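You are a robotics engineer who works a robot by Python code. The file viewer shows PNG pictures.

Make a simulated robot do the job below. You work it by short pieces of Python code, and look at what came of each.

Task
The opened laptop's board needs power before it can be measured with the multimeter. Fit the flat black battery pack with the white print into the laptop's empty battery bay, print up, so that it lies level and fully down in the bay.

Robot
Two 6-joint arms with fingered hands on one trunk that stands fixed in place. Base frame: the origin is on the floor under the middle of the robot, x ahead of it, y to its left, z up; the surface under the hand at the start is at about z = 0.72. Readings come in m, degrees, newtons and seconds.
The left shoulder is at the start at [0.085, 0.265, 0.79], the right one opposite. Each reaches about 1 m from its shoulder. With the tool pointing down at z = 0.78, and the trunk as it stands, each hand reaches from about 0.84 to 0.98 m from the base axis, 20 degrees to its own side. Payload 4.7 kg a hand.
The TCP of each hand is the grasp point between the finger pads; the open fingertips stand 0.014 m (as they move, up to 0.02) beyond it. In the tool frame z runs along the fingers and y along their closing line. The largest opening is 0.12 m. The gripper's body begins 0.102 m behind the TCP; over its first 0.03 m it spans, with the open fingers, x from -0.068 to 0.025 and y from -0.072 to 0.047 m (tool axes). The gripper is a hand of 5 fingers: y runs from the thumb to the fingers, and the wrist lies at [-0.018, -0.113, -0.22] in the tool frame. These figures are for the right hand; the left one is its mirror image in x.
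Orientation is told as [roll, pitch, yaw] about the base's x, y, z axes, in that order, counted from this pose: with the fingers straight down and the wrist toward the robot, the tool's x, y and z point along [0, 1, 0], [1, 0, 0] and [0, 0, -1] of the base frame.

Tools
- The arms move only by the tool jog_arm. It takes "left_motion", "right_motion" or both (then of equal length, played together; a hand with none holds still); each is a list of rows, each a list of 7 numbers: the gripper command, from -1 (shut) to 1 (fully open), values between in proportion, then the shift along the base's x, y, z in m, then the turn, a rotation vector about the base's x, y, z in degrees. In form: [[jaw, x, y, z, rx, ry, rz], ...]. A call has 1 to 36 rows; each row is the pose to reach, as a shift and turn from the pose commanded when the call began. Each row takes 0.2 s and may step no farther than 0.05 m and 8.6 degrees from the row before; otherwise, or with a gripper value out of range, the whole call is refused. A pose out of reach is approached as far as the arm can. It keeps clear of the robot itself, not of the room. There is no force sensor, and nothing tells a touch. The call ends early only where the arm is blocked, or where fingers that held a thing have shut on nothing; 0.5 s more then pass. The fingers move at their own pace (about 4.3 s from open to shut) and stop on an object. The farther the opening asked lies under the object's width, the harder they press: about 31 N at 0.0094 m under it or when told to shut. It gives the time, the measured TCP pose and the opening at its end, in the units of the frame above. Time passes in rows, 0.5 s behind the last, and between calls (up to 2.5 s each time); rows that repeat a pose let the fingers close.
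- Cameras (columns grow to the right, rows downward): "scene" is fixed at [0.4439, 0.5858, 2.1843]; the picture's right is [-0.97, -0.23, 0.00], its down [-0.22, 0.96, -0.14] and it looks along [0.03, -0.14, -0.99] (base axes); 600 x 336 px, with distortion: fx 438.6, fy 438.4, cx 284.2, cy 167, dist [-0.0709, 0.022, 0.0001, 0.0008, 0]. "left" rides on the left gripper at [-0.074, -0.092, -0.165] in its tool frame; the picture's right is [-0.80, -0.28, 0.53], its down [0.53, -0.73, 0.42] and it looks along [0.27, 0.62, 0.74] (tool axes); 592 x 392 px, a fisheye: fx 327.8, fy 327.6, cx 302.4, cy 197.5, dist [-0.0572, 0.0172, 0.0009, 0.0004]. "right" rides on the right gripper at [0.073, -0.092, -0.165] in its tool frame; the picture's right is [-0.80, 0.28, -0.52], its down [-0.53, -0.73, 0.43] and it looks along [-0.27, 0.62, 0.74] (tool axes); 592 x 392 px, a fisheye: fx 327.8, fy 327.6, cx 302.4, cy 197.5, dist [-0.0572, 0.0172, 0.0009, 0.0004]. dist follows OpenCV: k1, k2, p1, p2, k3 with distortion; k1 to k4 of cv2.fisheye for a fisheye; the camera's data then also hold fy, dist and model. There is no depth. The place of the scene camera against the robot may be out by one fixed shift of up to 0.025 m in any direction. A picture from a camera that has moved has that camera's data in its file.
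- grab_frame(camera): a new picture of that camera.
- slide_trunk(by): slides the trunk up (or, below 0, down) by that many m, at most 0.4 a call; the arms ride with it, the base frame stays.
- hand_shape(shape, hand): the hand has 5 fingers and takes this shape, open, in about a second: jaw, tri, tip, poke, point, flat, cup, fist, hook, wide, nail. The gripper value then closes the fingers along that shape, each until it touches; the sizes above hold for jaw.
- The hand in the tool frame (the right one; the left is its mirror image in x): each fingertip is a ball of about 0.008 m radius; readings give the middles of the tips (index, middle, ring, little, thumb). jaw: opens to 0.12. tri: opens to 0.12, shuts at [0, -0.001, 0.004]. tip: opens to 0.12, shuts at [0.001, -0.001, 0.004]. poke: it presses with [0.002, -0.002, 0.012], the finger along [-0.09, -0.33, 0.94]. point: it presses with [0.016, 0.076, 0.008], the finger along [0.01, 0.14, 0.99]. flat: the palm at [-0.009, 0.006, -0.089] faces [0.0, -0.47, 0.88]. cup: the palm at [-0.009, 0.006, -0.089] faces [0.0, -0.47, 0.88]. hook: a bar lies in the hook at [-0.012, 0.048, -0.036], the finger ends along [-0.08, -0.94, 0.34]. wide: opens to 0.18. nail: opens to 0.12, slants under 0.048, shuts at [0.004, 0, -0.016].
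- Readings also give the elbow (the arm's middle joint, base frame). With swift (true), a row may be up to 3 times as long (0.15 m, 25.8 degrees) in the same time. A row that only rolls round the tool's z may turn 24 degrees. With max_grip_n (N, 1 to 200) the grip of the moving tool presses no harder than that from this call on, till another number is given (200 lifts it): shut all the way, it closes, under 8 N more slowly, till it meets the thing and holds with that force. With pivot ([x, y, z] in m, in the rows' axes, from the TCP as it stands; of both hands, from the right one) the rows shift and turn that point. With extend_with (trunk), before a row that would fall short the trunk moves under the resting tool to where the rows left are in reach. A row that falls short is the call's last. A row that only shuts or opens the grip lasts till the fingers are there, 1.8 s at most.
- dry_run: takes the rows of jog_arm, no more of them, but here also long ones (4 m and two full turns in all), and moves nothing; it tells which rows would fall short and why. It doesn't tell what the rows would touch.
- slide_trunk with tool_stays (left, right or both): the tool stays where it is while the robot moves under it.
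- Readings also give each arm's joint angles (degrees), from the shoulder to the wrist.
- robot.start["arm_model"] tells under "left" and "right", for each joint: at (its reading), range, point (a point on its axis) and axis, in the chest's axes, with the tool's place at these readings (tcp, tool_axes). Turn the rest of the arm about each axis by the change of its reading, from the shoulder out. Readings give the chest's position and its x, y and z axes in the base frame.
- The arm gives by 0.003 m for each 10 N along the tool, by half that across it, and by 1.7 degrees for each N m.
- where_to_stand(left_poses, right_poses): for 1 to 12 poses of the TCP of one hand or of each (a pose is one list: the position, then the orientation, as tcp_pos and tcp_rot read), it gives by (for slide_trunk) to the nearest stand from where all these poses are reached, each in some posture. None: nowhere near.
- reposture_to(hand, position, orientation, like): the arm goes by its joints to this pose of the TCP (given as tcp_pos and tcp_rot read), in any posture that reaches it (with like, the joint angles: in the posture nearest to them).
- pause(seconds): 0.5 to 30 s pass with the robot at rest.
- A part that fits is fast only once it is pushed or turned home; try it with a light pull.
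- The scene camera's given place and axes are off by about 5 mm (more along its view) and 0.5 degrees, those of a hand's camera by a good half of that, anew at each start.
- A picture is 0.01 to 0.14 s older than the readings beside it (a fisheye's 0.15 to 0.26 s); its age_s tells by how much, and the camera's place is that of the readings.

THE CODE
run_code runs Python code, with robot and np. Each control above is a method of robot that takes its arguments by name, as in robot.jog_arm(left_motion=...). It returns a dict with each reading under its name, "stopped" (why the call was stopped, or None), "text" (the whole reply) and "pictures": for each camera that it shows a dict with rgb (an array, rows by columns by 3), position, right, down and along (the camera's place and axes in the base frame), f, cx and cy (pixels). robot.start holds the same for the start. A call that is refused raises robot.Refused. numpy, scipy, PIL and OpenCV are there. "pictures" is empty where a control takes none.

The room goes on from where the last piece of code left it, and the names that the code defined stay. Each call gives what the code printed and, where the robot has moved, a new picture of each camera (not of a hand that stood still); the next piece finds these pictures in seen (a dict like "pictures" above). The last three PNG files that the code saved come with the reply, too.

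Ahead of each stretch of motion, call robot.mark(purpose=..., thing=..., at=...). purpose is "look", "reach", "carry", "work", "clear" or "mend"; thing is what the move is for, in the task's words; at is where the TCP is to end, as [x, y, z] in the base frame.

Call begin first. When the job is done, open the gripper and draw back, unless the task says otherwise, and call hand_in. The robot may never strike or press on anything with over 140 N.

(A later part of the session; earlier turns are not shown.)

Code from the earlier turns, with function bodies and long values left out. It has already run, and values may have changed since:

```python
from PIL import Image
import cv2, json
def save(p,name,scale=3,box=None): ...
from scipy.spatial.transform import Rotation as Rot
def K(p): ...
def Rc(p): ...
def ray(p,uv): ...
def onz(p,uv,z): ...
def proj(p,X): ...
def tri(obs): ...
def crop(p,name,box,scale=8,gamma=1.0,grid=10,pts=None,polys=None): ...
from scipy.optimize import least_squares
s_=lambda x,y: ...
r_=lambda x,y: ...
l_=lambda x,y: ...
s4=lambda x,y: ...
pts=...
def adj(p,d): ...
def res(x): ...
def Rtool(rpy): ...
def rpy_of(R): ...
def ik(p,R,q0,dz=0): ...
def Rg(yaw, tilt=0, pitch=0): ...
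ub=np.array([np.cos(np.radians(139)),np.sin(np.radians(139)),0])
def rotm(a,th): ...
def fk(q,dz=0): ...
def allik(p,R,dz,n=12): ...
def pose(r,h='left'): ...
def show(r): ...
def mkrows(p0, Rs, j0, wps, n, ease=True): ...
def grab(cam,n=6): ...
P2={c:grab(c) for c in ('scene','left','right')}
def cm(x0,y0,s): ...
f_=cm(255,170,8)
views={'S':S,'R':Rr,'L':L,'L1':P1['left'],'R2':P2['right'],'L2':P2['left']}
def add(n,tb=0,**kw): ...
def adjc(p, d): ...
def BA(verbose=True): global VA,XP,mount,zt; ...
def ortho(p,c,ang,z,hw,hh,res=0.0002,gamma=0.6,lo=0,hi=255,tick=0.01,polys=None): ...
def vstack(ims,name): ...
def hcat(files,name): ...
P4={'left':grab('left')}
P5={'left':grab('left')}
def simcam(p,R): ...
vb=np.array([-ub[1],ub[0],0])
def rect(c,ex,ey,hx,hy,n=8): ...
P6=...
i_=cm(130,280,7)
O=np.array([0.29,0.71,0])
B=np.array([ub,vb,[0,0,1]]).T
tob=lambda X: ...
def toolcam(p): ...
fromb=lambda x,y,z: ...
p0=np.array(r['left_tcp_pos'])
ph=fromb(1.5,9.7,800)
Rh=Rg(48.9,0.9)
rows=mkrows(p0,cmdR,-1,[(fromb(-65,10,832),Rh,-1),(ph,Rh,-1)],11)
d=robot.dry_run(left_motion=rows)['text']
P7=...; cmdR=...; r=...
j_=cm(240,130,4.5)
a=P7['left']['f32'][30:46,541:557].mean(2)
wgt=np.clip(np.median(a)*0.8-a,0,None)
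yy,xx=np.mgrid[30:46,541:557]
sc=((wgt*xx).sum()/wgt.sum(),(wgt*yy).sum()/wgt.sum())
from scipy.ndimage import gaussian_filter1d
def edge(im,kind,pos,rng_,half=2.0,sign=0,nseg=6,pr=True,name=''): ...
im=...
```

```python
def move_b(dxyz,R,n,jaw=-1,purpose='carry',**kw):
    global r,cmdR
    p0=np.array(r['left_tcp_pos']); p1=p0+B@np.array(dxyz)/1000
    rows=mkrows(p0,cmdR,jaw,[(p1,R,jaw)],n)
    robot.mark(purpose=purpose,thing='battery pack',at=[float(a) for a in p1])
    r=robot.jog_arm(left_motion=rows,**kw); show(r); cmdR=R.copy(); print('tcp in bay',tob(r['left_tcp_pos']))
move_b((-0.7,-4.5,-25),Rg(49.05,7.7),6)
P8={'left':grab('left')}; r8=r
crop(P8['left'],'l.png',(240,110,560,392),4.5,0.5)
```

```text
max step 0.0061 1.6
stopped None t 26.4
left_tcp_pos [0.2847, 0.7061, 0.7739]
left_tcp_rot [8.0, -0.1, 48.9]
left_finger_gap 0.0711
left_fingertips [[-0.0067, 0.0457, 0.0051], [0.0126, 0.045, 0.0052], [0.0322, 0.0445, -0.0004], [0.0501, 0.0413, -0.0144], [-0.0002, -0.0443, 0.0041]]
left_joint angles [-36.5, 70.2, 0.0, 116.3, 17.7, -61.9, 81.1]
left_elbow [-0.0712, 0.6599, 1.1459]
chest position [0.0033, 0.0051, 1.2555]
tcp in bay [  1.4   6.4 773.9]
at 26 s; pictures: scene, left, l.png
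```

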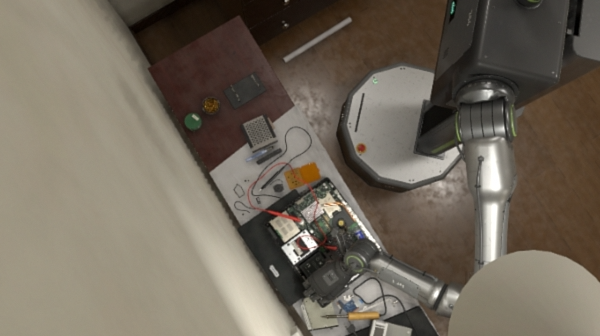

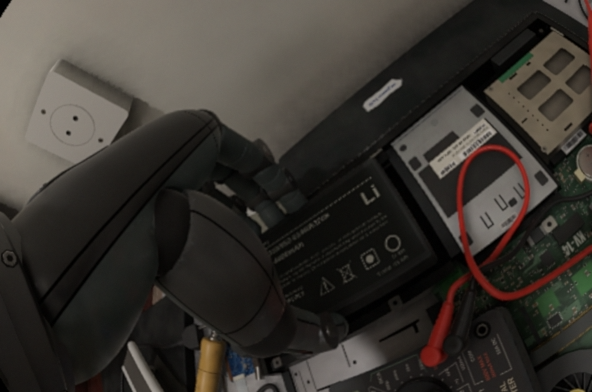

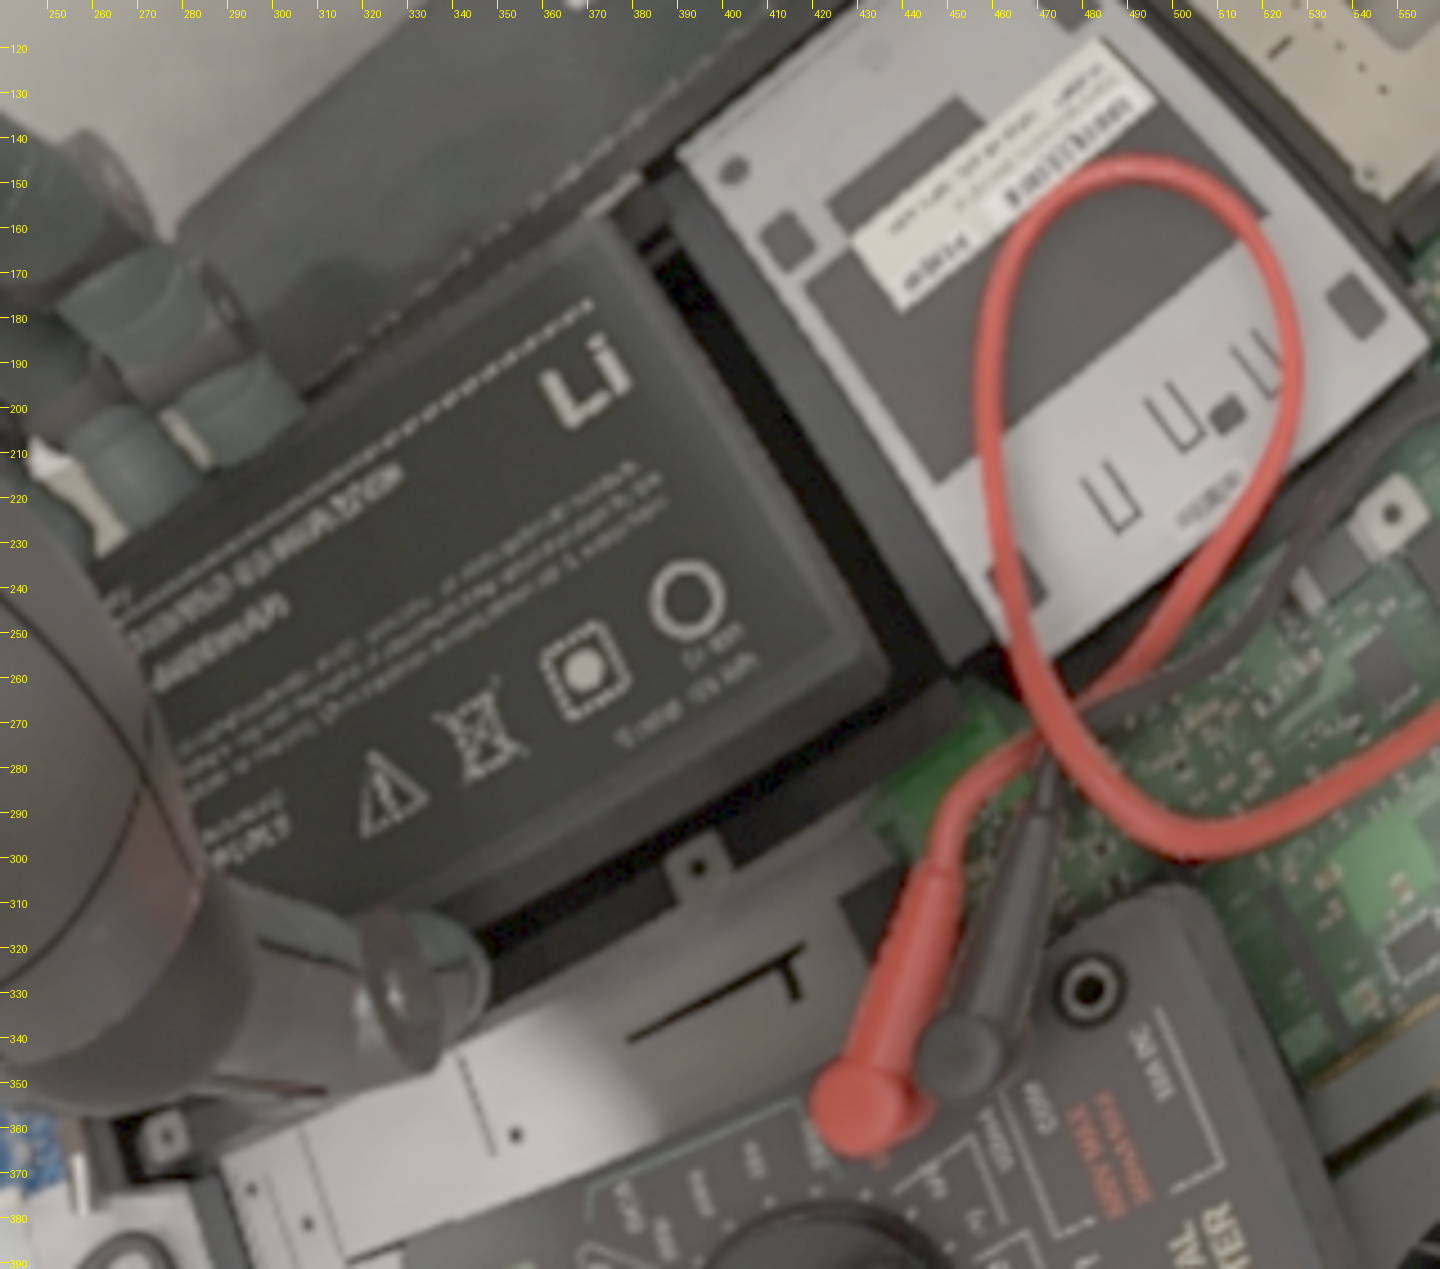

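```python
k_=cm(240,110,4.5)
views['L8']=P8['left']
add('boss1',L8=k_(1393,514)); add('boss2',L8=k_(698,867)); add('boss4',L8=k_(167,1137)); add('h2',L8=k_(1356,306)); add('h3',L8=k_(788,241)); add('tpc2',L8=k_(1432,340))
add('h5',0,L7=j_(756,186),L8=k_(734,171)); add('d1',0,L7=j_(527,1029),L8=k_(516,1135)); add('d2',0,L7=j_(321,1114),L8=k_(308,1223)); add('d3',0,L7=j_(265,1083),L8=k_(252,1189)); add('h6',0,L7=j_(1177,423),L8=k_(1227,416))
add('sock',0,L7=j_(1061,886),L8=k_(1089,990)); add('ribc',0,L7=j_(923,627),L8=k_(953,669))
BA(False)
for n in ('boss1','boss2','boss4','tpc2','h2','h3','h5','h6','d1','d2','d3','sock','ribc'): print(n,tob(XP[n]),{v:(proj(VA[v],XP[n])[0]-uv).round(1) for v,uv in pts[n][1].items()})
print('cam7',tob(VA['L7']['position']),'cam8',tob(VA['L8']['position']),tob(adjc(views['L8'],mount['L'])['position']))
def bat_world(V,Pp,d=0.0):
    T=toolcam(Pp); R=Rc(V)@Rc(T).T; c=T['position']; k=(c[2]-d)/c[2]
    a=np.radians(0.52); ex=np.array([np.cos(a),np.sin(a),0]); ey=np.array([-np.sin(a),np.cos(a),0])
    n0=np.array([-0.0700,0.0369,0]); top=[n0,n0-0.077*ey,n0-0.077*ey+0.144*ex,n0+0.144*ex]
    X=np.array(top+[t-[0,0,0.016] for t in top]); X=c+(X-c)*k
    return (X-c)@R.T+V['position'], R@(-c)+V['position']
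for d in (0,0.002):
    X,t=bat_world(VA['L8'],P8['left'],d);print(d,'tcp',tob(t));print(tob(X))
for v in ('L7','L8'):
    im=ortho(VA[v],(0.29,0.71),139,0.746,0.16,0.08,res=0.0002)
    edge(im,'h',47,(-68,-37),half=1.5,sign=1,name='rib a');edge(im,'h',47,(-23,0),half=1.5,sign=1,name='rib b');edge(im,'v',-71.3,(-25,44),sign=-1,name='end rib');edge(im,'v',-78.7,(-45,30),sign=-1,name='bracket')
im=ortho(VA['L6'],(0.29,0.71),139,0.746,0.16,0.08,res=0.0002)
edge(im,'h',-27,(0,60),sign=1,name='far base');edge(im,'h',-31.5,(5,62),sign=-1,name='far top')
ortho(VA['L8'],(0.29,0.71),139,0.746,0.1,0.07,res=0.00014,hi=60).save('s.png')
```

```text
[[ 0.0051  0.0081  0.0009 -0.0016  0.0025 -0.0019]
 [ 0.0028 -0.0007  0.0024  0.0004  0.0083  0.0008]
 [-0.      0.002  -0.0001 -0.0017  0.0004  0.0057]] zt 0.722180147754635 0.0021706278551201354 cost 53.59580824973173 214
boss1 [-131.3   64.7  742.9] {'L6': array([-0., -0.]), 'S': array([ 0. , -0.1]), 'L7': array([0.1, 0.1]), 'L8': array([-0.1, -0.1])}
boss2 [-30.5  50.3 747.3] {'L6': array([-0. , -0.1]), 'S': array([-0.2,  0.2]), 'L7': array([ 0.2, -0.1]), 'L8': array([-0.1,  0.2])}
boss4 [ 71.1  49.7 747.2] {'L7': array([-0.1, -0. ]), 'S': array([-0.1, -0.1]), 'L8': array([0.1, 0. ])}
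tpc2 [-148.9   52.1  746.4] {'L1': array([-0.1,  0.2]), 'S': array([-0.3, -0.1]), 'L7': array([-0.2, -0.5]), 'L8': array([0.3, 0.4])}
h2 [-143.    42.   748.2] {'L1': array([ 0.1, -0. ]), 'S': array([-0.1,  0.2]), 'L7': array([0.1, 0.1]), 'L8': array([-0.1, -0.1])}
h3 [-85.1 -20.8 747.2] {'L7': array([-0.1, -0.2]), 'S': array([-0.1, -0.2]), 'L8': array([0. , 0.2])}
h5 [-84.9 -36.9 747.5] {'L7': array([ 0. , -0.1]), 'L8': array([-0. ,  0.1])}
h6 [-120.3   41.4  746.6] {'L7': array([0. , 0.2]), 'L8': array([-0. , -0.1])}
d1 [ 14.4  70.9 738.2] {'L7': array([-0., -0.]), 'L8': array([0., 0.])}
d2 [ 56.1  70.9 737.6] {'L7': array([-0. , -0.1]), 'L8': array([0. , 0.1])}
d3 [ 65.   61.7 737.7] {'L7': array([-0. , -0.1]), 'L8': array([0., 0.])}
sock [-71.7  92.4 767.1] {'L7': array([0.1, 0.1]), 'L8': array([-0.1, -0.1])}
ribc [-69.9  39.1 723.7] {'L7': array([0.1, 0.3]), 'L8': array([-0.1, -0.2])}
cam7 [-76.9 105.7 962. ] cam8 [-93.6 101.  926.9] [-94.3 100.3 927.3]
0 tcp [  1.5   7.3 774.6]
[[-67.9  44.3 765.9]
 [-67.4 -32.7 766.1]
 [ 75.5 -31.6 783.8]
 [ 75.   45.4 783.6]
 [-66.   44.3 750.1]
 [-65.4 -32.7 750.2]
 [ 77.5 -31.6 767.9]
 [ 76.9  45.4 767.8]]
0.002 tcp [  1.5   7.3 774.6]
[[-68.3  45.  767.9]
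 [-67.7 -31.1 768.1]
 [ 73.5 -30.  785.5]
 [ 72.9  46.1 785.4]
 [-66.3  45.  752.2]
 [-65.8 -31.1 752.4]
 [ 75.4 -30.  769.8]
 [ 74.8  46.1 769.7]]
rib a h at0 46.61 mid 46.51 ang 0.11 sd 0.13
rib b h at0 46.81 mid 46.75 ang 0.28 sd 0.02
end rib v at0 -71.85 mid -71.92 ang 0.44 sd 0.06
bracket v at0 -79.59 mid -79.53 ang 0.44 sd 0.04
rib a h at0 46.46 mid 46.53 ang -0.07 sd 0.08
rib b h at0 46.69 mid 46.68 ang 0.02 sd 0.04
end rib v at0 -71.94 mid -72.02 ang 0.47 sd 0.03
bracket v at0 -79.74 mid -79.69 ang 0.41 sd 0.02
far base h at0 -27.20 mid -26.88 ang 0.60 sd 0.16
far top h at0 -32.46 mid -31.98 ang 0.82 sd 0.05
at 26 s; pictures: s.png
```

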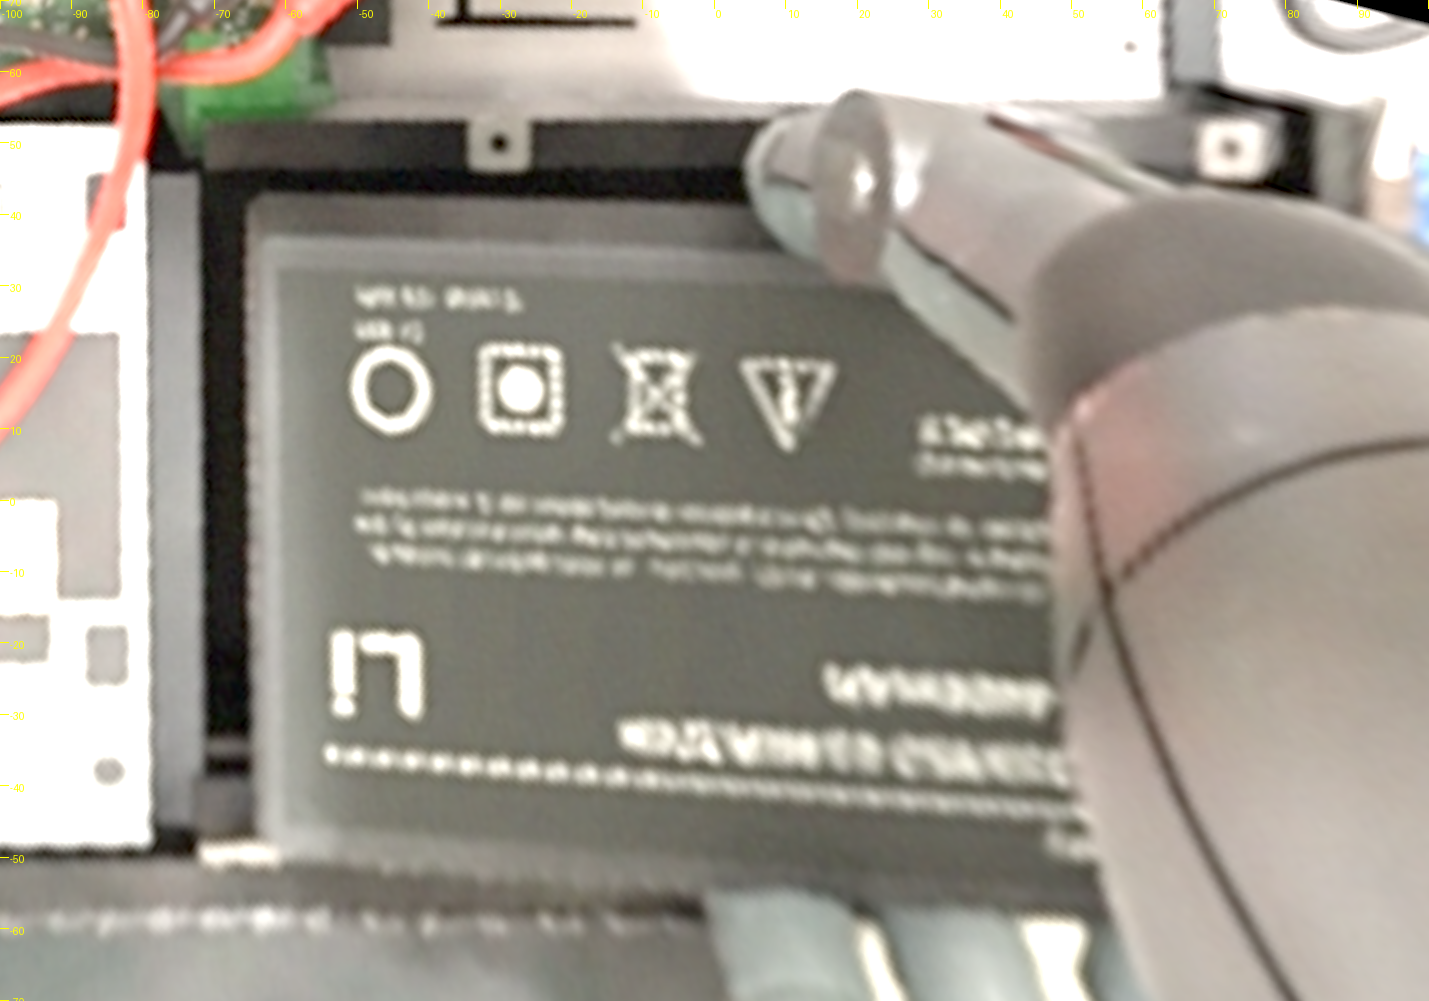

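```python
pts.pop('ribc')
move_b((-3.2,0.5,-10),cmdR,4)
P9={'left':grab('left')}; r9=r
def track(Vref,Pn,boxes=None):
    # camera pose from laptop features, by matching straightened patches
    V=adjc(Pn,mount['L']); names=['boss1','boss2','boss4','h2','h3','h5','h6','d1','d2','sock']
    for it in range(2):
        obs=[];XX=[]
        for n in names:
            X=XP[n];a=ortho(Vref,X,139,X[2],0.005,0.005,res=0.0001).raw.mean(2);b=ortho(V,X,139,X[2],0.009,0.009,res=0.0001).raw.mean(2)
            m=cv2.matchTemplate(b,a,cv2.TM_CCOEFF_NORMED);_,mx,_,loc=cv2.minMaxLoc(m)
            if mx>0.75:
                dx=(loc[0]-(m.shape[1]-1)/2)*1e-4;dy=-(loc[1]-(m.shape[0]-1)/2)*1e-4
                obs.append(proj(V,X+dx*ub+dy*vb)[0]);XX.append(X)
        V0=adjc(Pn,mount['L'])
        s=least_squares(lambda d:np.r_[((proj(adjc(V0,d),XX)-obs)/0.2).ravel(),d[:3]/0.001,d[3:]/0.002],np.zeros(6),x_scale=0.001)
        V=adjc(V0,s.x)
    print('tracked',len(XX),'cost',round(s.cost,1),s.x)
    return V
V9=track(VA['L8'],P9['left'])
X,t=bat_world(V9,P9['left'],0.001);print(tob(t));print(tob(X))
print('in-hand change',cv2.phaseCorrelate(P8['left']['f32'][180:290,320:400].mean(2).astype(float),P9['left']['f32'][180:290,320:400].mean(2).astype(float)))
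ortho(V9,(0.29,0.71),139,0.746,0.1,0.07,res=0.00014,hi=60).save('s.png')
```

```text
max step 0.0026 0.0
stopped None t 27.6
left_tcp_pos [0.2877, 0.7037, 0.7626]
left_tcp_rot [8.1, -0.2, 48.9]
left_finger_gap 0.0711
left_fingertips [[-0.0067, 0.0457, 0.0051], [0.0126, 0.045, 0.0052], [0.0322, 0.0445, -0.0004], [0.0501, 0.0413, -0.0144], [-0.0002, -0.0443, 0.0041]]
left_joint angles [-35.3, 67.7, 0.0, 115.4, 16.7, -62.5, 78.9]
left_elbow [-0.072, 0.6504, 1.1274]
chest position [0.0032, 0.005, 1.2555]
tcp in bay [ -2.4   6.3 762.6]
tracked 10 cost 5.5 [-0.0004  0.     -0.0001 -0.0009 -0.0028  0.0044]
[ -0.8   7.1 766.3]
[[-70.3  44.5 758.3]
 [-69.8 -32.  758.6]
 [ 72.1 -31.  776.8]
 [ 71.6  45.5 776.5]
 [-68.3  44.5 742.5]
 [-67.8 -32.1 742.8]
 [ 74.1 -31.1 761.1]
 [ 73.7  45.5 760.7]]
in-hand change ((-0.021024044152994747, 0.04599924122264554), 0.9020440953139705)
at 28 s; pictures: scene, left, s.png
```

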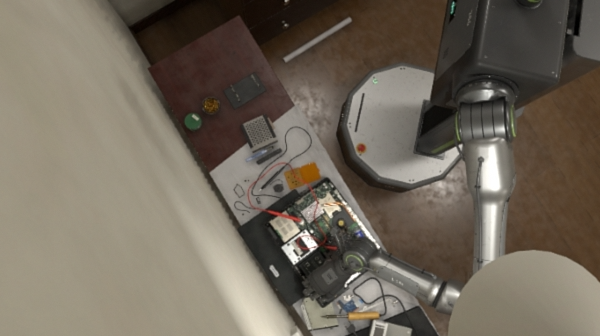

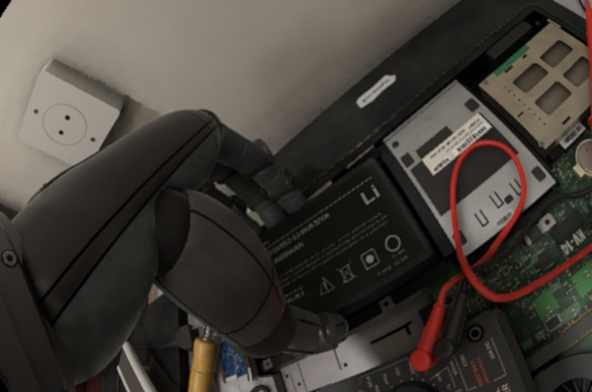

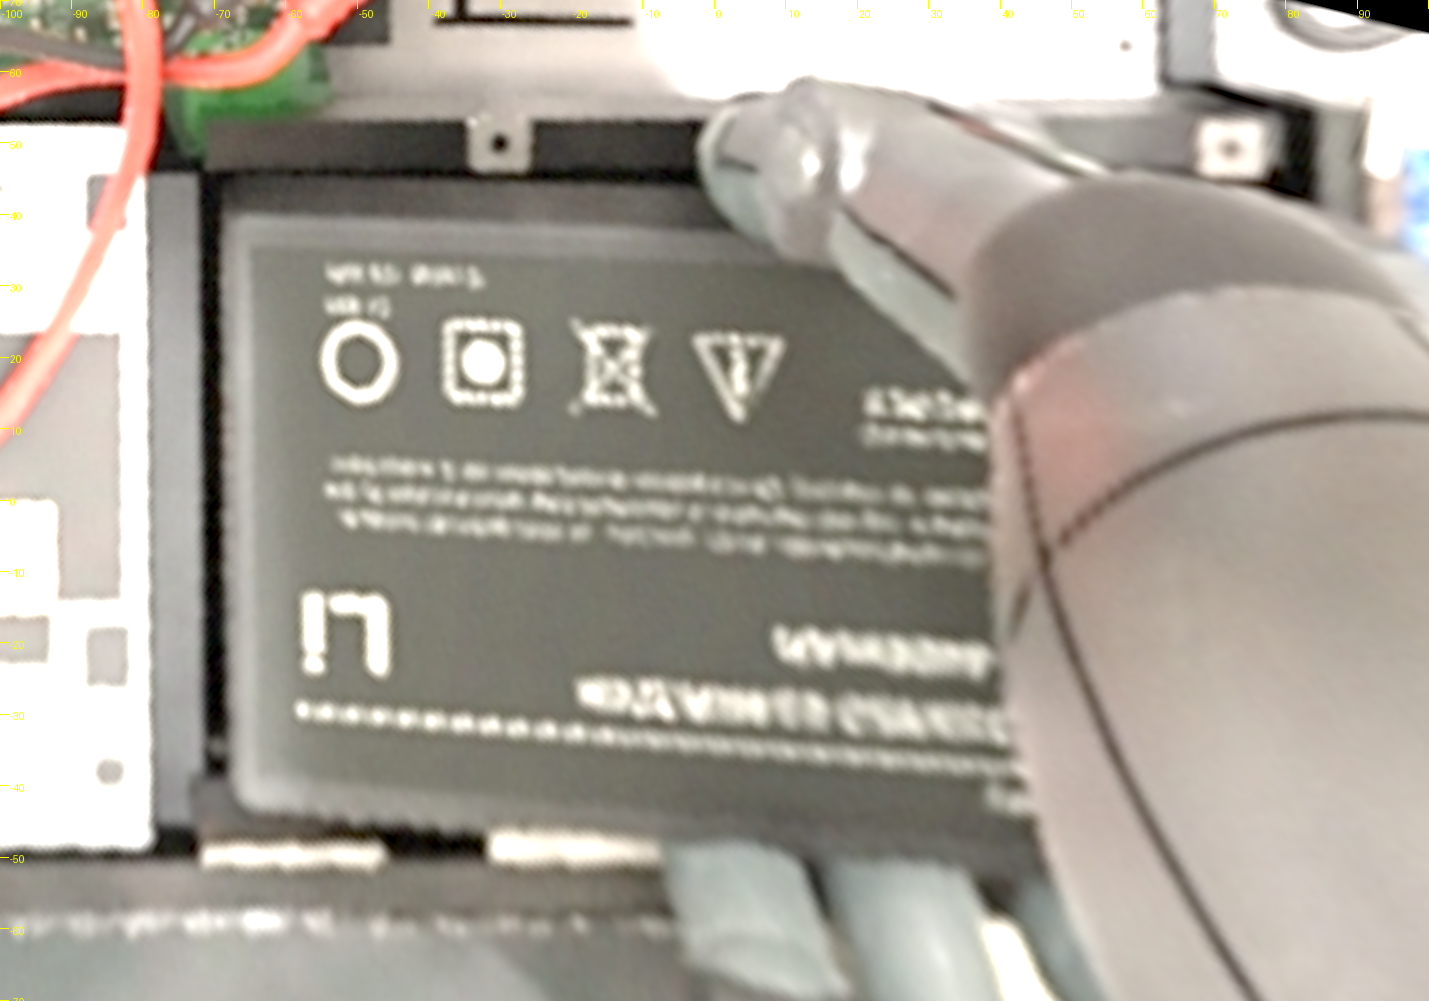

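```python
dv=B@np.array([-0.2,0.3,-2.0])/1000
rows=[[-1,*(dv*0.6),0,0,0],[-1,*dv,0,0,0],[0.1,*dv,0,0,0],[0.27,*dv,0,0,0],[0.40,*dv,0,0,0]]
rows=[[float(a) for a in x] for x in rows]
robot.mark(purpose='carry',thing='battery pack',at=[float(a) for a in np.array(r['left_tcp_pos'])+dv])
r=robot.jog_arm(left_motion=rows); show(r); print(tob(r['left_tcp_pos']))
P10={'left':grab('left')}; r10=r
V10=track(VA['L8'],P10['left'])
ortho(V10,(0.29,0.71),139,0.751,0.1,0.07,res=0.00014,hi=70).save('s.png')
crop(P10['left'],'l.png',(220,110,500,392),4.5,0.5)
```

```text
stopped None t 29.9
left_tcp_pos [0.2852, 0.7019, 0.763]
left_tcp_rot [8.1, -0.4, 48.9]
left_finger_gap 0.0857
left_fingertips [[-0.0072, 0.0508, 0.004], [0.0129, 0.0499, 0.0049], [0.0317, 0.051, 0.0006], [0.0501, 0.0538, -0.0165], [-0.0002, -0.0517, 0.0034]]
left_joint angles [-35.3, 67.2, 0.0, 115.4, 16.4, -62.5, 78.7]
left_elbow [-0.0743, 0.6488, 1.125]
chest position [0.0023, 0.0028, 1.2557]
[ -1.7   9.3 763. ]
tracked 8 cost 28.0 [ 0.0007  0.0024 -0.0021 -0.0086 -0.0063 -0.0029]
at 30 s; pictures: scene, left, s.png, l.png
```

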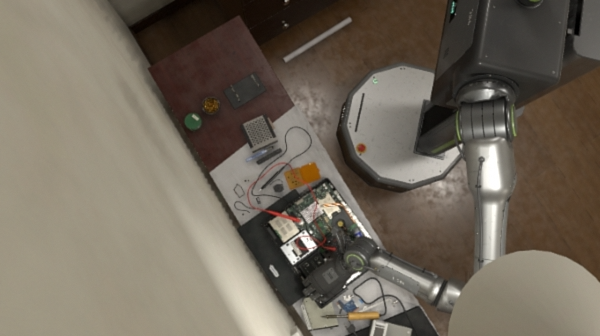

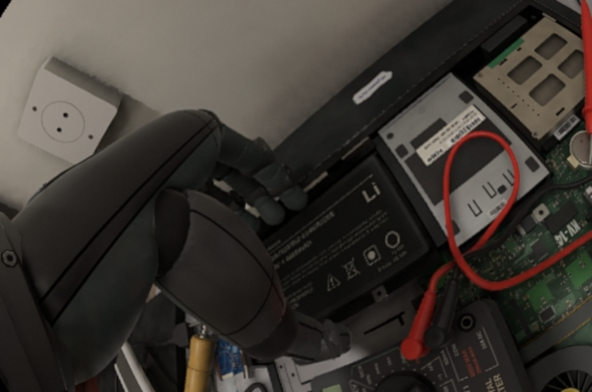

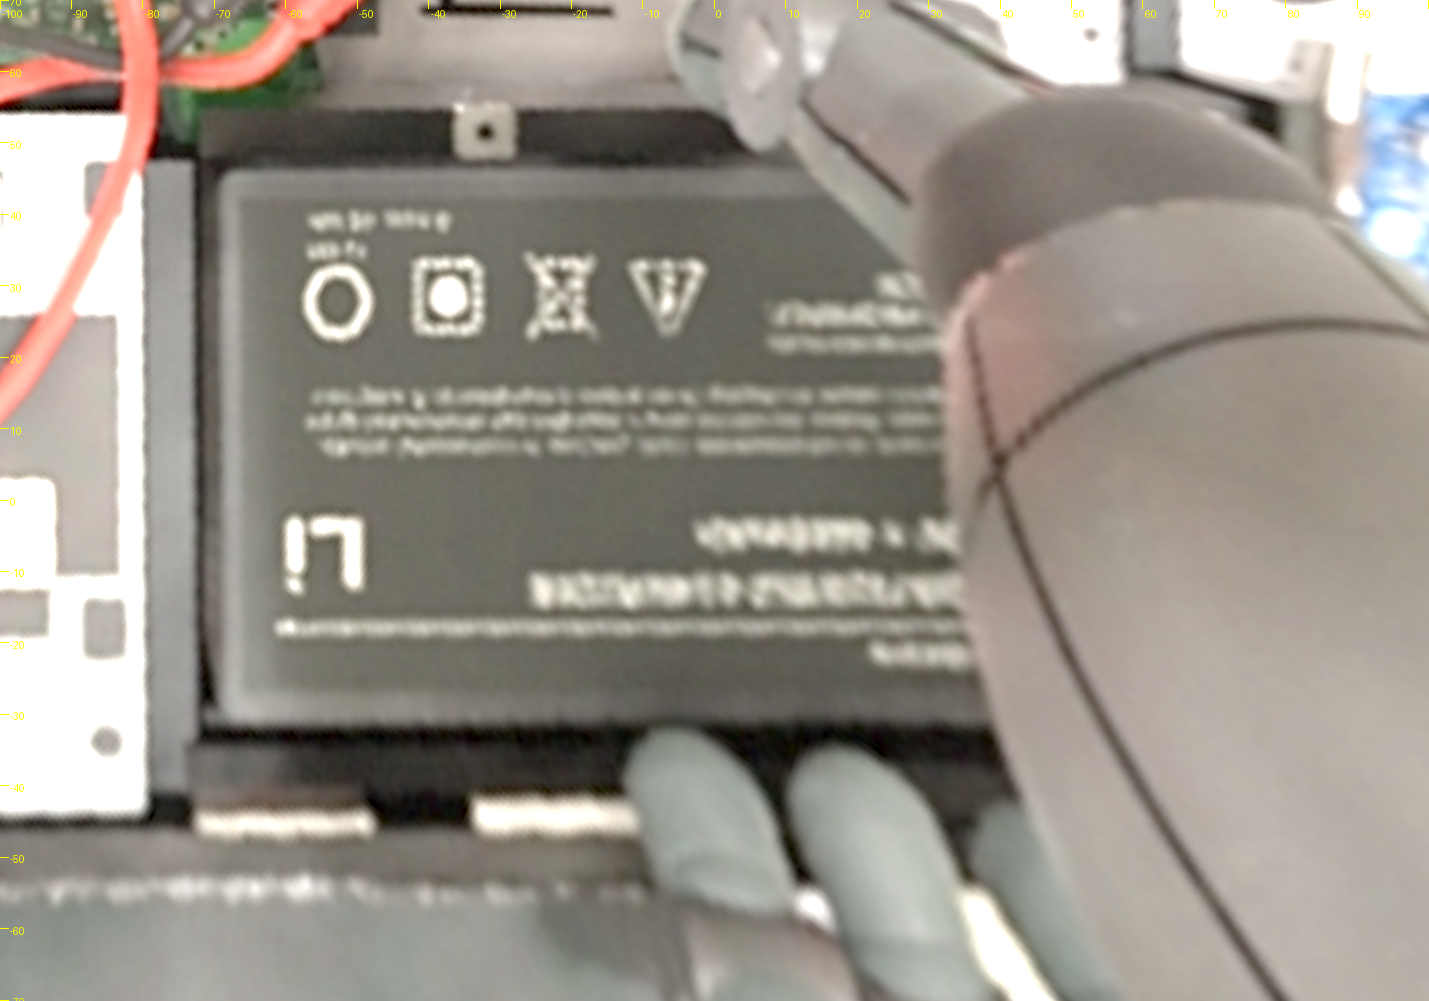

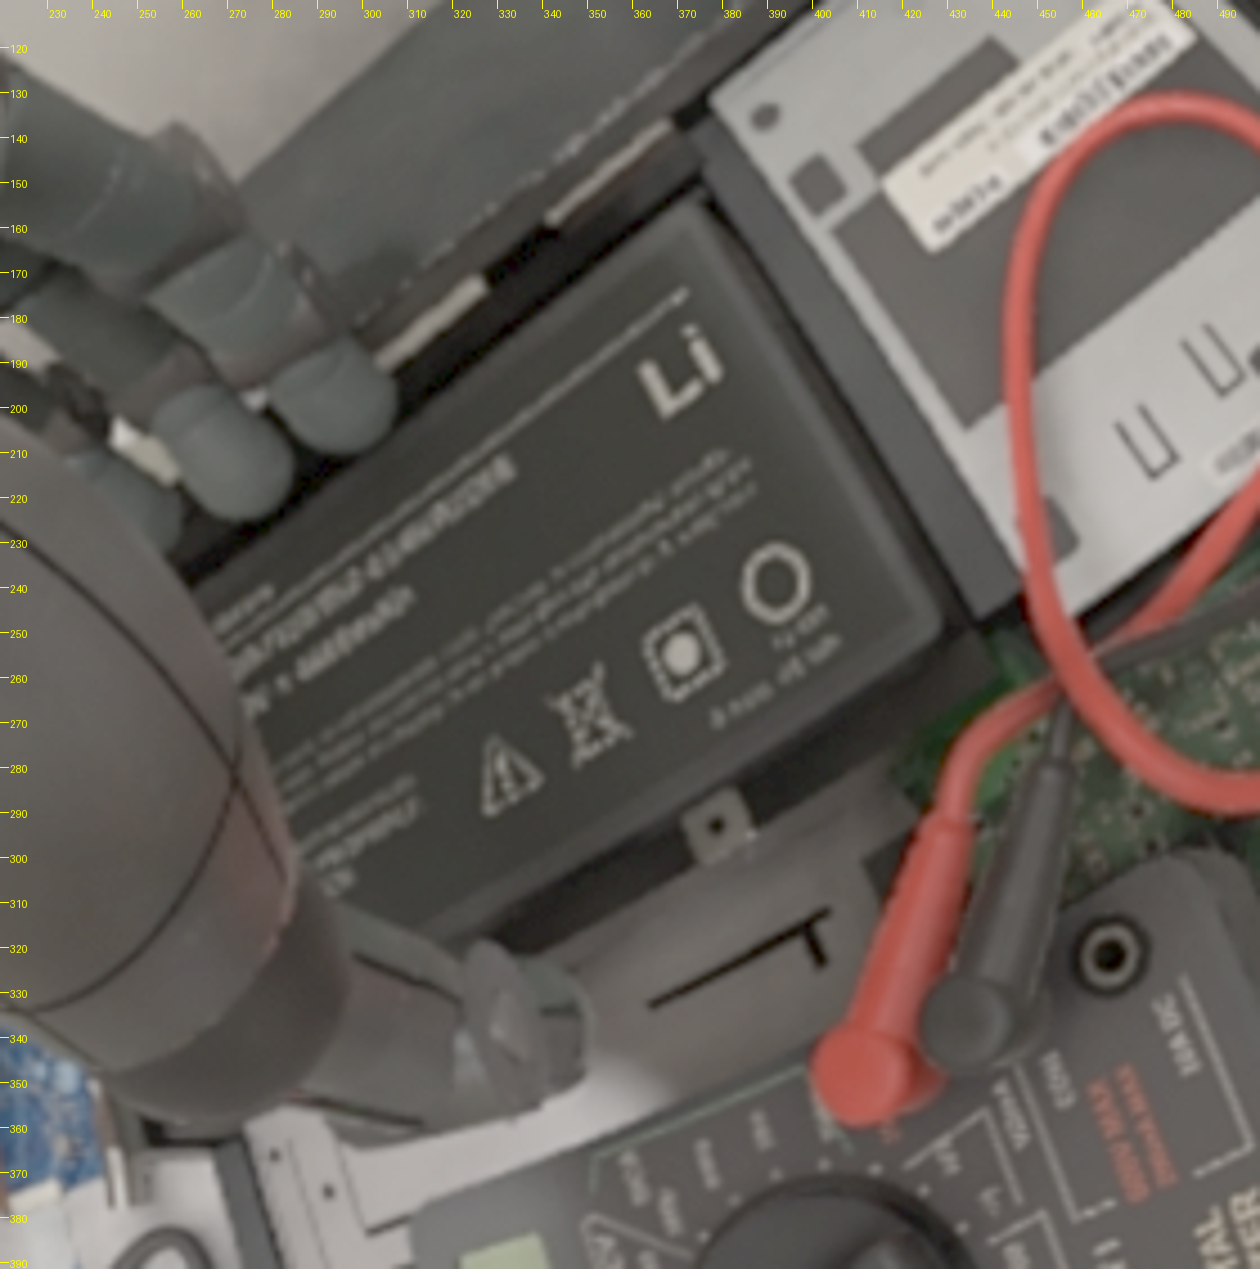

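```python
T7=toolcam(P7['left'])
fp=np.array([(-53,18.5),(-37.5,19),(-22,19),(-7,19.5),(-55,-17),(-53,2),(-23,-21),(0,-13),(-58,-26),(9,14)])/1000
def batpose(V,guess,verbose=True):
    # guess: origin (tool-level frame) in the base; returns corners of the top
    x=np.zeros(6);Rz=Rot.from_euler('z',139,degrees=True).as_matrix()
    F=np.c_[fp,np.zeros(len(fp))]
    W=lambda x,F:F@(Rz@Rot.from_rotvec(x[3:]).as_matrix()).T+guess+x[:3]
    for it in range(3):
        Rb_=Rz@Rot.from_rotvec(x[3:]).as_matrix();Q=dict(V);Q['position']=(V['position']-guess-x[:3])@Rb_;Q['right'],Q['down'],Q['along']=(Rb_.T@Rc(V)).T
        obs=[];FF=[]
        for f in F:
            a=ortho(T7,f,0,0,0.0062,0.0062,res=0.0001).raw.mean(2);b=ortho(Q,f,0,0,0.0102,0.0102,res=0.0001).raw.mean(2)
            a=cv2.GaussianBlur(a,(0,0),6);b=cv2.GaussianBlur(b,(0,0),6)
            m=cv2.matchTemplate(b,a,cv2.TM_CCOEFF_NORMED);_,mx,_,loc=cv2.minMaxLoc(m)
            if mx>0.8: obs.append(proj(Q,f+[(loc[0]-(m.shape[1]-1)/2)*1e-4,-(loc[1]-(m.shape[0]-1)/2)*1e-4,0])[0]);FF.append(f)
        FF=np.array(FF);s=least_squares(lambda x:(proj(V,W(x,FF))-obs).ravel(),x,x_scale=0.001);x=s.x
    a=np.radians(0.52); ex=np.array([np.cos(a),np.sin(a),0]); ey=np.array([-np.sin(a),np.cos(a),0]);n0=np.array([-0.0700,0.0369,0])
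    top=np.array([n0,n0-0.077*ey,n0-0.077*ey+0.144*ex,n0+0.144*ex])
    print(len(FF),'rms',s.fun.std().round(2),'rot',np.degrees(x[3:]).round(2));print(tob(W(x,top)));return W(x,top)
batpose(V10,fromb(0.5,9,751))
print('tcp by cam',tob(bat_world(V10,P10['left'])[1]))
P10['scene']=grab('scene')
for nm,bx in (('laptop',(265,178,335,235)),('table',(225,110,290,175)),('label',(255,255,290,290))):
    a,b=[p['scene']['f32'][bx[1]:bx[3],bx[0]:bx[2]].mean(2).astype(np.float32) for p in (P2,P10)]
    print(nm,cv2.findTransformECC(a,b,np.eye(2,3,dtype=np.float32),cv2.MOTION_EUCLIDEAN))
crop(P2['scene'],'a.png',(235,160,400,336),4,0.65);crop(P10['scene'],'b.png',(235,160,400,336),4,0.65);hcat(['a.png','b.png'],'s.png')
```

```text
10 rms 0.11 rot [-0.16  0.04 -0.2 ]
[[-70.   46.  751.3]
 [-69.5 -31.  751.5]
 [ 74.5 -30.1 751.4]
 [ 74.   46.9 751.2]]
tcp by cam [ -0.7  14.3 763.4]
laptop (0.960374942099795, array([[ 1.    , -0.0061, -0.3185],
       [ 0.0061,  1.    ,  0.0476]], dtype=float32))
table (0.5832046264496591, array([[ 0.9971,  0.0759, -5.6129],
       [-0.0759,  0.9971,  3.8967]], dtype=float32))
label (0.9678587073281517, array([[ 0.9999,  0.0128, -0.5692],
       [-0.0128,  0.9999,  0.461 ]], dtype=float32))
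at 30 s; pictures: a.png, b.png, s.png
```

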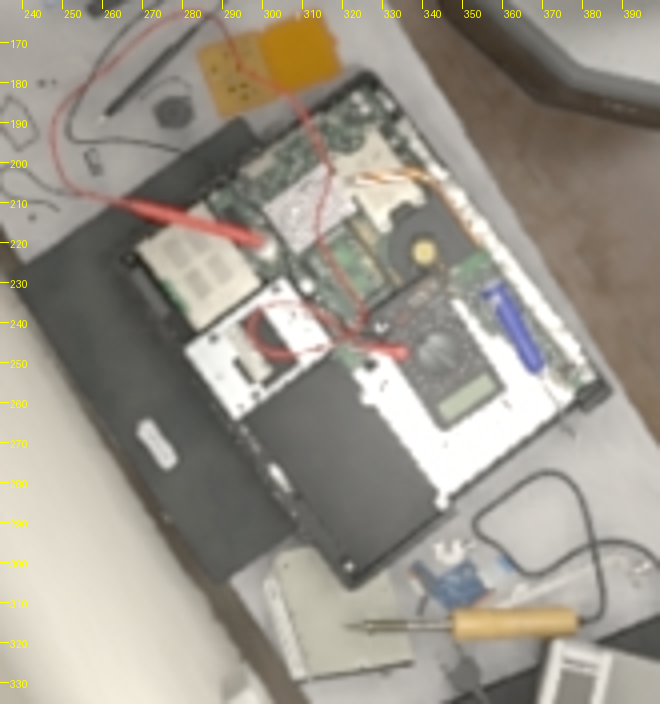

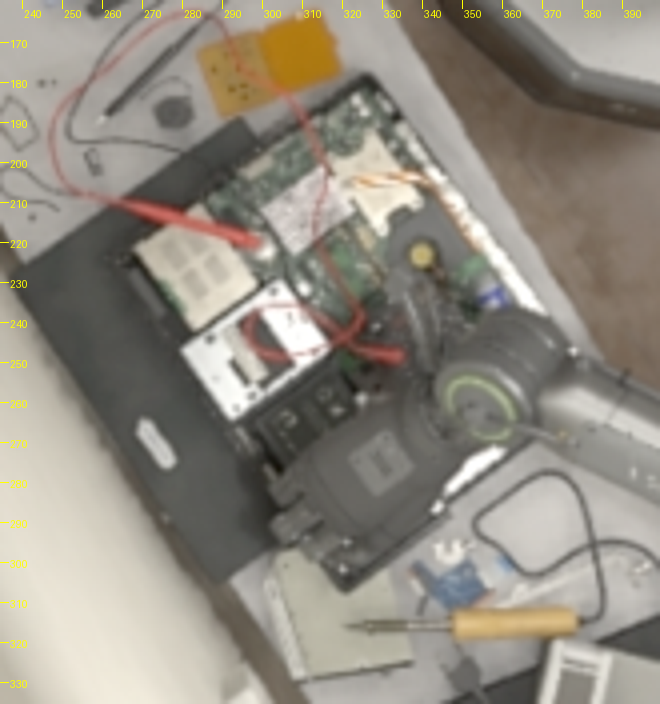

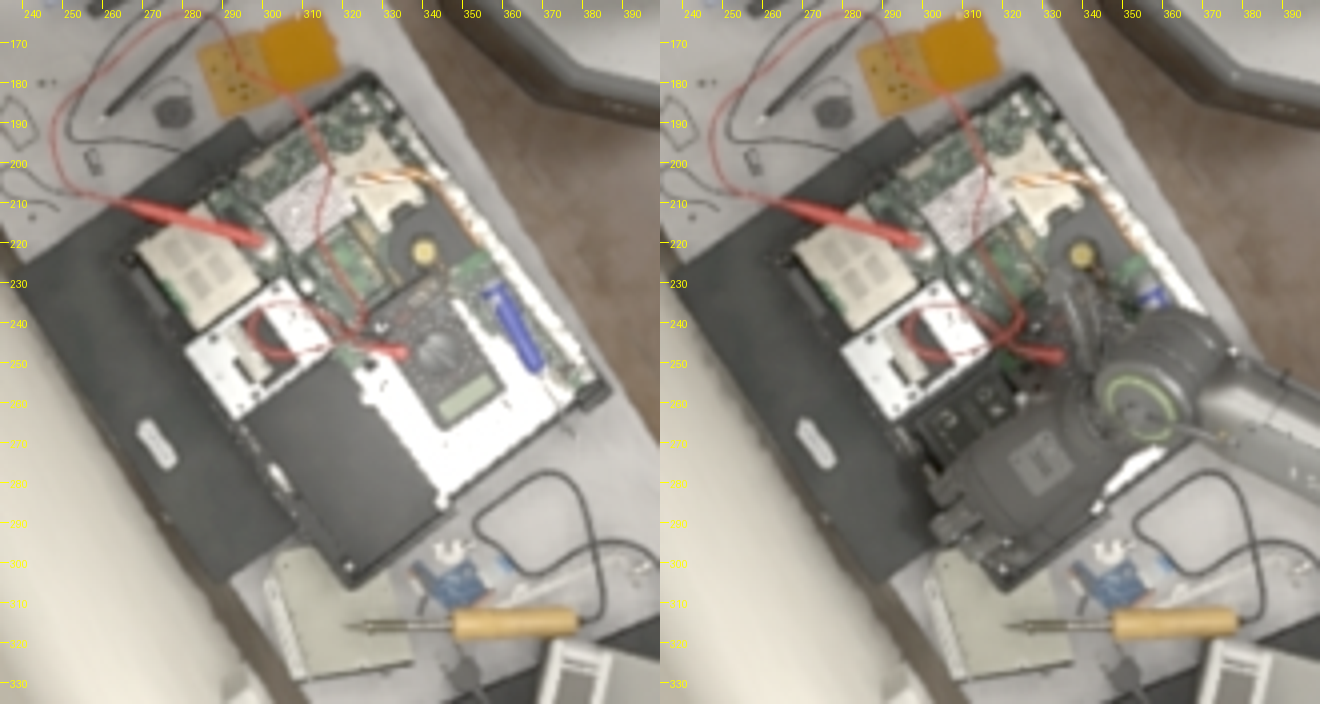

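```python
Rp=Rg(49.05,1.0); rv=Rot.from_matrix(Rp@cmdR.T).as_rotvec(degrees=True)
seq=[(0.3,0,3,0),(0.1,0,6,0.1),(-0.1,0.2,7,0.3),(-0.15,0.45,7,0.55),(-0.15,0.7,7,0.8),(-0.15,0.9,6,1),(-0.15,1,4.5,1),(-0.15,1,2.5,1),(-0.15,1,0.5,1),(-0.15,1,-1.3,1),(-0.15,1,-2.7,1)]
rows=[[float(a) for a in (j,*(B@np.array([0.5*s,-4*s,z])/1000),*(rv*t))] for j,s,z,t in seq]
robot.mark(purpose='work',thing='battery pack',at=[float(a) for a in np.array(r['left_tcp_pos'])+rows[-1][1:4]])
r=robot.jog_arm(left_motion=rows); show(r); cmdR=Rp; print(tob(r['left_tcp_pos']))
P11={'left':grab('left')}; r11=r
V11=track(V10,P11['left']); print('tcp by cam',tob(bat_world(V11,P11['left'])[1]))
batpose(V11,fromb(0.5,9,751))
ortho(V11,(0.29,0.71),139,0.751,0.1,0.07,res=0.00016,hi=70).save('s.png')
```

```text
stopped None t 32.5
left_tcp_pos [0.2891, 0.7065, 0.7654]
left_tcp_rot [1.4, -0.5, 48.6]
left_finger_gap 0.0508
left_fingertips [[-0.0063, 0.0335, 0.0054], [0.0122, 0.0339, 0.0049], [0.0333, 0.0357, -0.0006], [0.0505, 0.0367, -0.014], [0.0001, -0.0348, 0.0028]]
left_joint angles [-38.6, 70.4, 0.0, 113.2, 17.6, -51.8, 85.0]
left_elbow [-0.0789, 0.656, 1.1528]
chest position [0.0029, 0.0027, 1.2569]
[ -1.6   3.2 765.4]
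tracked 8 cost 1003.4 [-0.0014  0.0029  0.0002  0.0001  0.0133  0.0056]
tcp by cam [ -1.1   6.9 762.4]
10 rms 0.12 rot [-0.07  0.45 -1.22]
[[-69.8  44.6 749.4]
 [-70.7 -32.4 749.5]
 [ 73.2 -34.2 748.4]
 [ 74.2  42.8 748.3]]
at 32 s; pictures: scene, left, s.png
```

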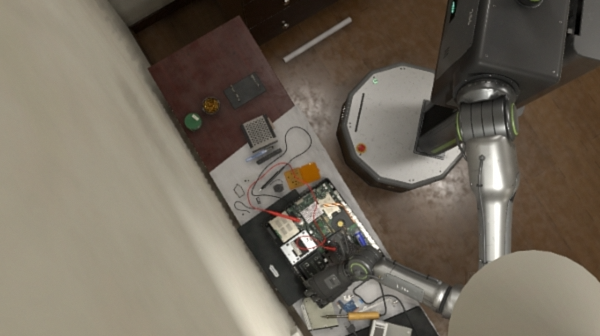

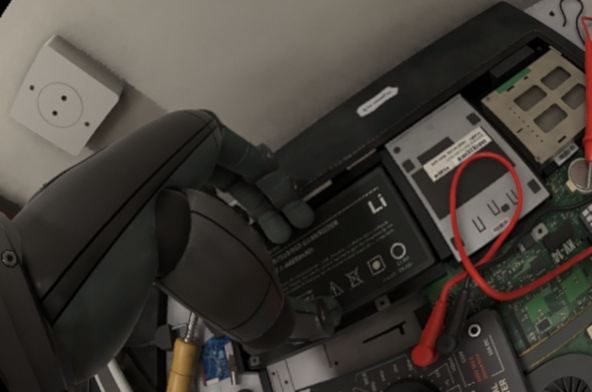

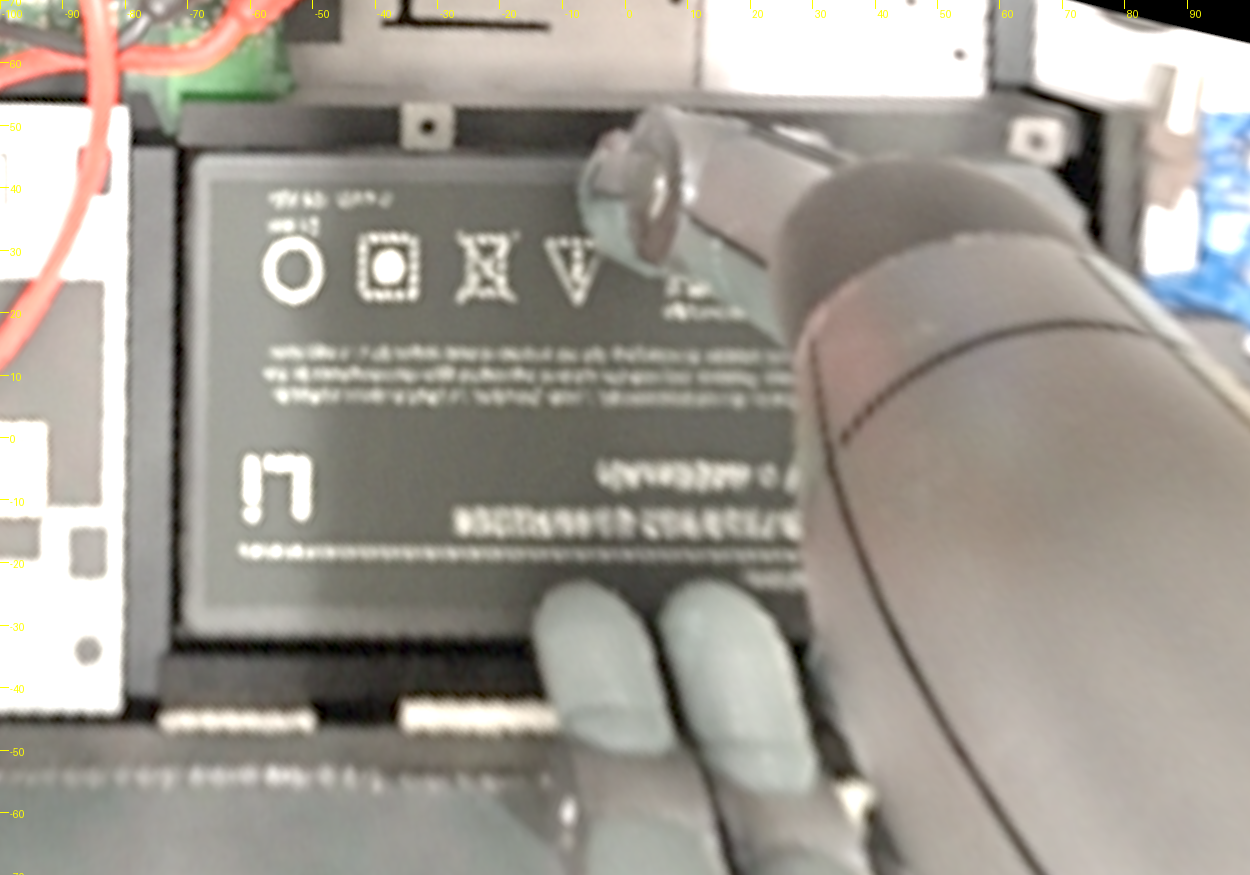

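```python
V11=track(VA['L7'],P11['left']); batpose(V11,fromb(0.5,9,751))
p0=np.array(r['left_tcp_pos'])-[0,0,0.004]
pe=fromb(-190,20,890)
rows=mkrows(p0,cmdR,-0.15,[(fromb(-3,4,792),Rg(49,2),-0.05),(fromb(-55,9,830),Rg(47,3),0.5),(pe,Rg(42,2),1)],13)
q=np.array(r['left_joint angles']);zs=[]
for rw in rows:
    q,e=ik(p0+rw[1:4],Rot.from_rotvec(rw[4:],degrees=True).as_matrix()@cmdR,q,0.472);zs.append(fk(q,0.472)[2][3][2]);print(tob(p0+rw[1:4]),round(rw[0],2),round(e,1),round(zs[-1],3))
d=robot.dry_run(left_motion=rows)['text'];print(d)
if d.startswith('every row') and max(zs)<1.225:
    robot.mark(purpose='clear',thing='battery pack',at=[float(a) for a in pe])
    r=robot.jog_arm(left_motion=rows); show(r)
    P12={c:grab(c) for c in ('left','scene')}
    crop(P12['left'],'l.png',(130,280,340,392),6,0.5)
    crop(P2['scene'],'a.png',(235,160,400,336),4,0.65);crop(P12['scene'],'b.png',(235,160,400,336),4,0.65);hcat(['a.png','b.png'],'s.png')
    ortho(adjc(P12['left'],mount['L']),(0.29,0.71),139,0.751,0.11,0.07,hi=80).save('r.png');Image.open('l.png').save('l2.png')
```

```text
tracked 10 cost 31.3 [ 0.001   0.0023 -0.0026 -0.0104 -0.0041 -0.0042]
10 rms 0.14 rot [-0.29 -0.08 -0.05]
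[[-70.   45.9 750.5]
 [-69.3 -31.1 750.9]
 [ 74.7 -29.9 751.1]
 [ 74.   47.1 750.7]]
max step 0.025 0.9
[ -1.7   3.3 769.9] -0.13 0.0 1.158
[ -2.5   3.7 786.4] -0.08 0.0 1.183
[ -8.5   4.8 802.6] 0.05 0.0 1.205
[-27.2   6.6 815.7] 0.27 0.0 1.208
[-49.5   8.5 827. ] 0.46 0.0 1.201
[-68.3  10.2 837.6] 0.58 0.0 1.195
[-87.2  11.8 847.8] 0.69 0.0 1.186
[-106.4   13.5  857.6] 0.78 0.0 1.173
[-126.1   15.1  866.7] 0.87 0.0 1.157
[-146.2   16.7  875.1] 0.94 0.0 1.137
[-166.8   18.3  882.7] 0.98 0.0 1.115
[-182.5   19.5  887.8] 1.0 0.0 1.097
[-190.   20.  890.] 1.0 0.0 1.088
every row is in reach
left fingertips at the last pose, as now bent (base frame): [[0.45, 0.587, 0.883], [0.437, 0.602, 0.884], [0.424, 0.618, 0.89], [0.414, 0.632, 0.904], [0.394, 0.546, 0.885]]
stopped None t 35.6
left_tcp_pos [0.4196, 0.5707, 0.8864]
left_tcp_rot [2.2, -0.1, 42.0]
left_finger_gap 0.1146
left_fingertips [[-0.0062, 0.0647, 0.0049], [0.0127, 0.0681, 0.0048], [0.0332, 0.0688, 0.0007], [0.0513, 0.0662, -0.0222], [0.0001, -0.0691, 0.003]]
left_joint angles [-11.8, 67.1, 0.0, 132.0, 28.9, -88.8, 74.6]
left_elbow [0.0406, 0.6584, 1.0901]
chest position [0.0051, 0.0036, 1.2556]
at 36 s; pictures: scene, left, s.png, r.png, l2.png
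```

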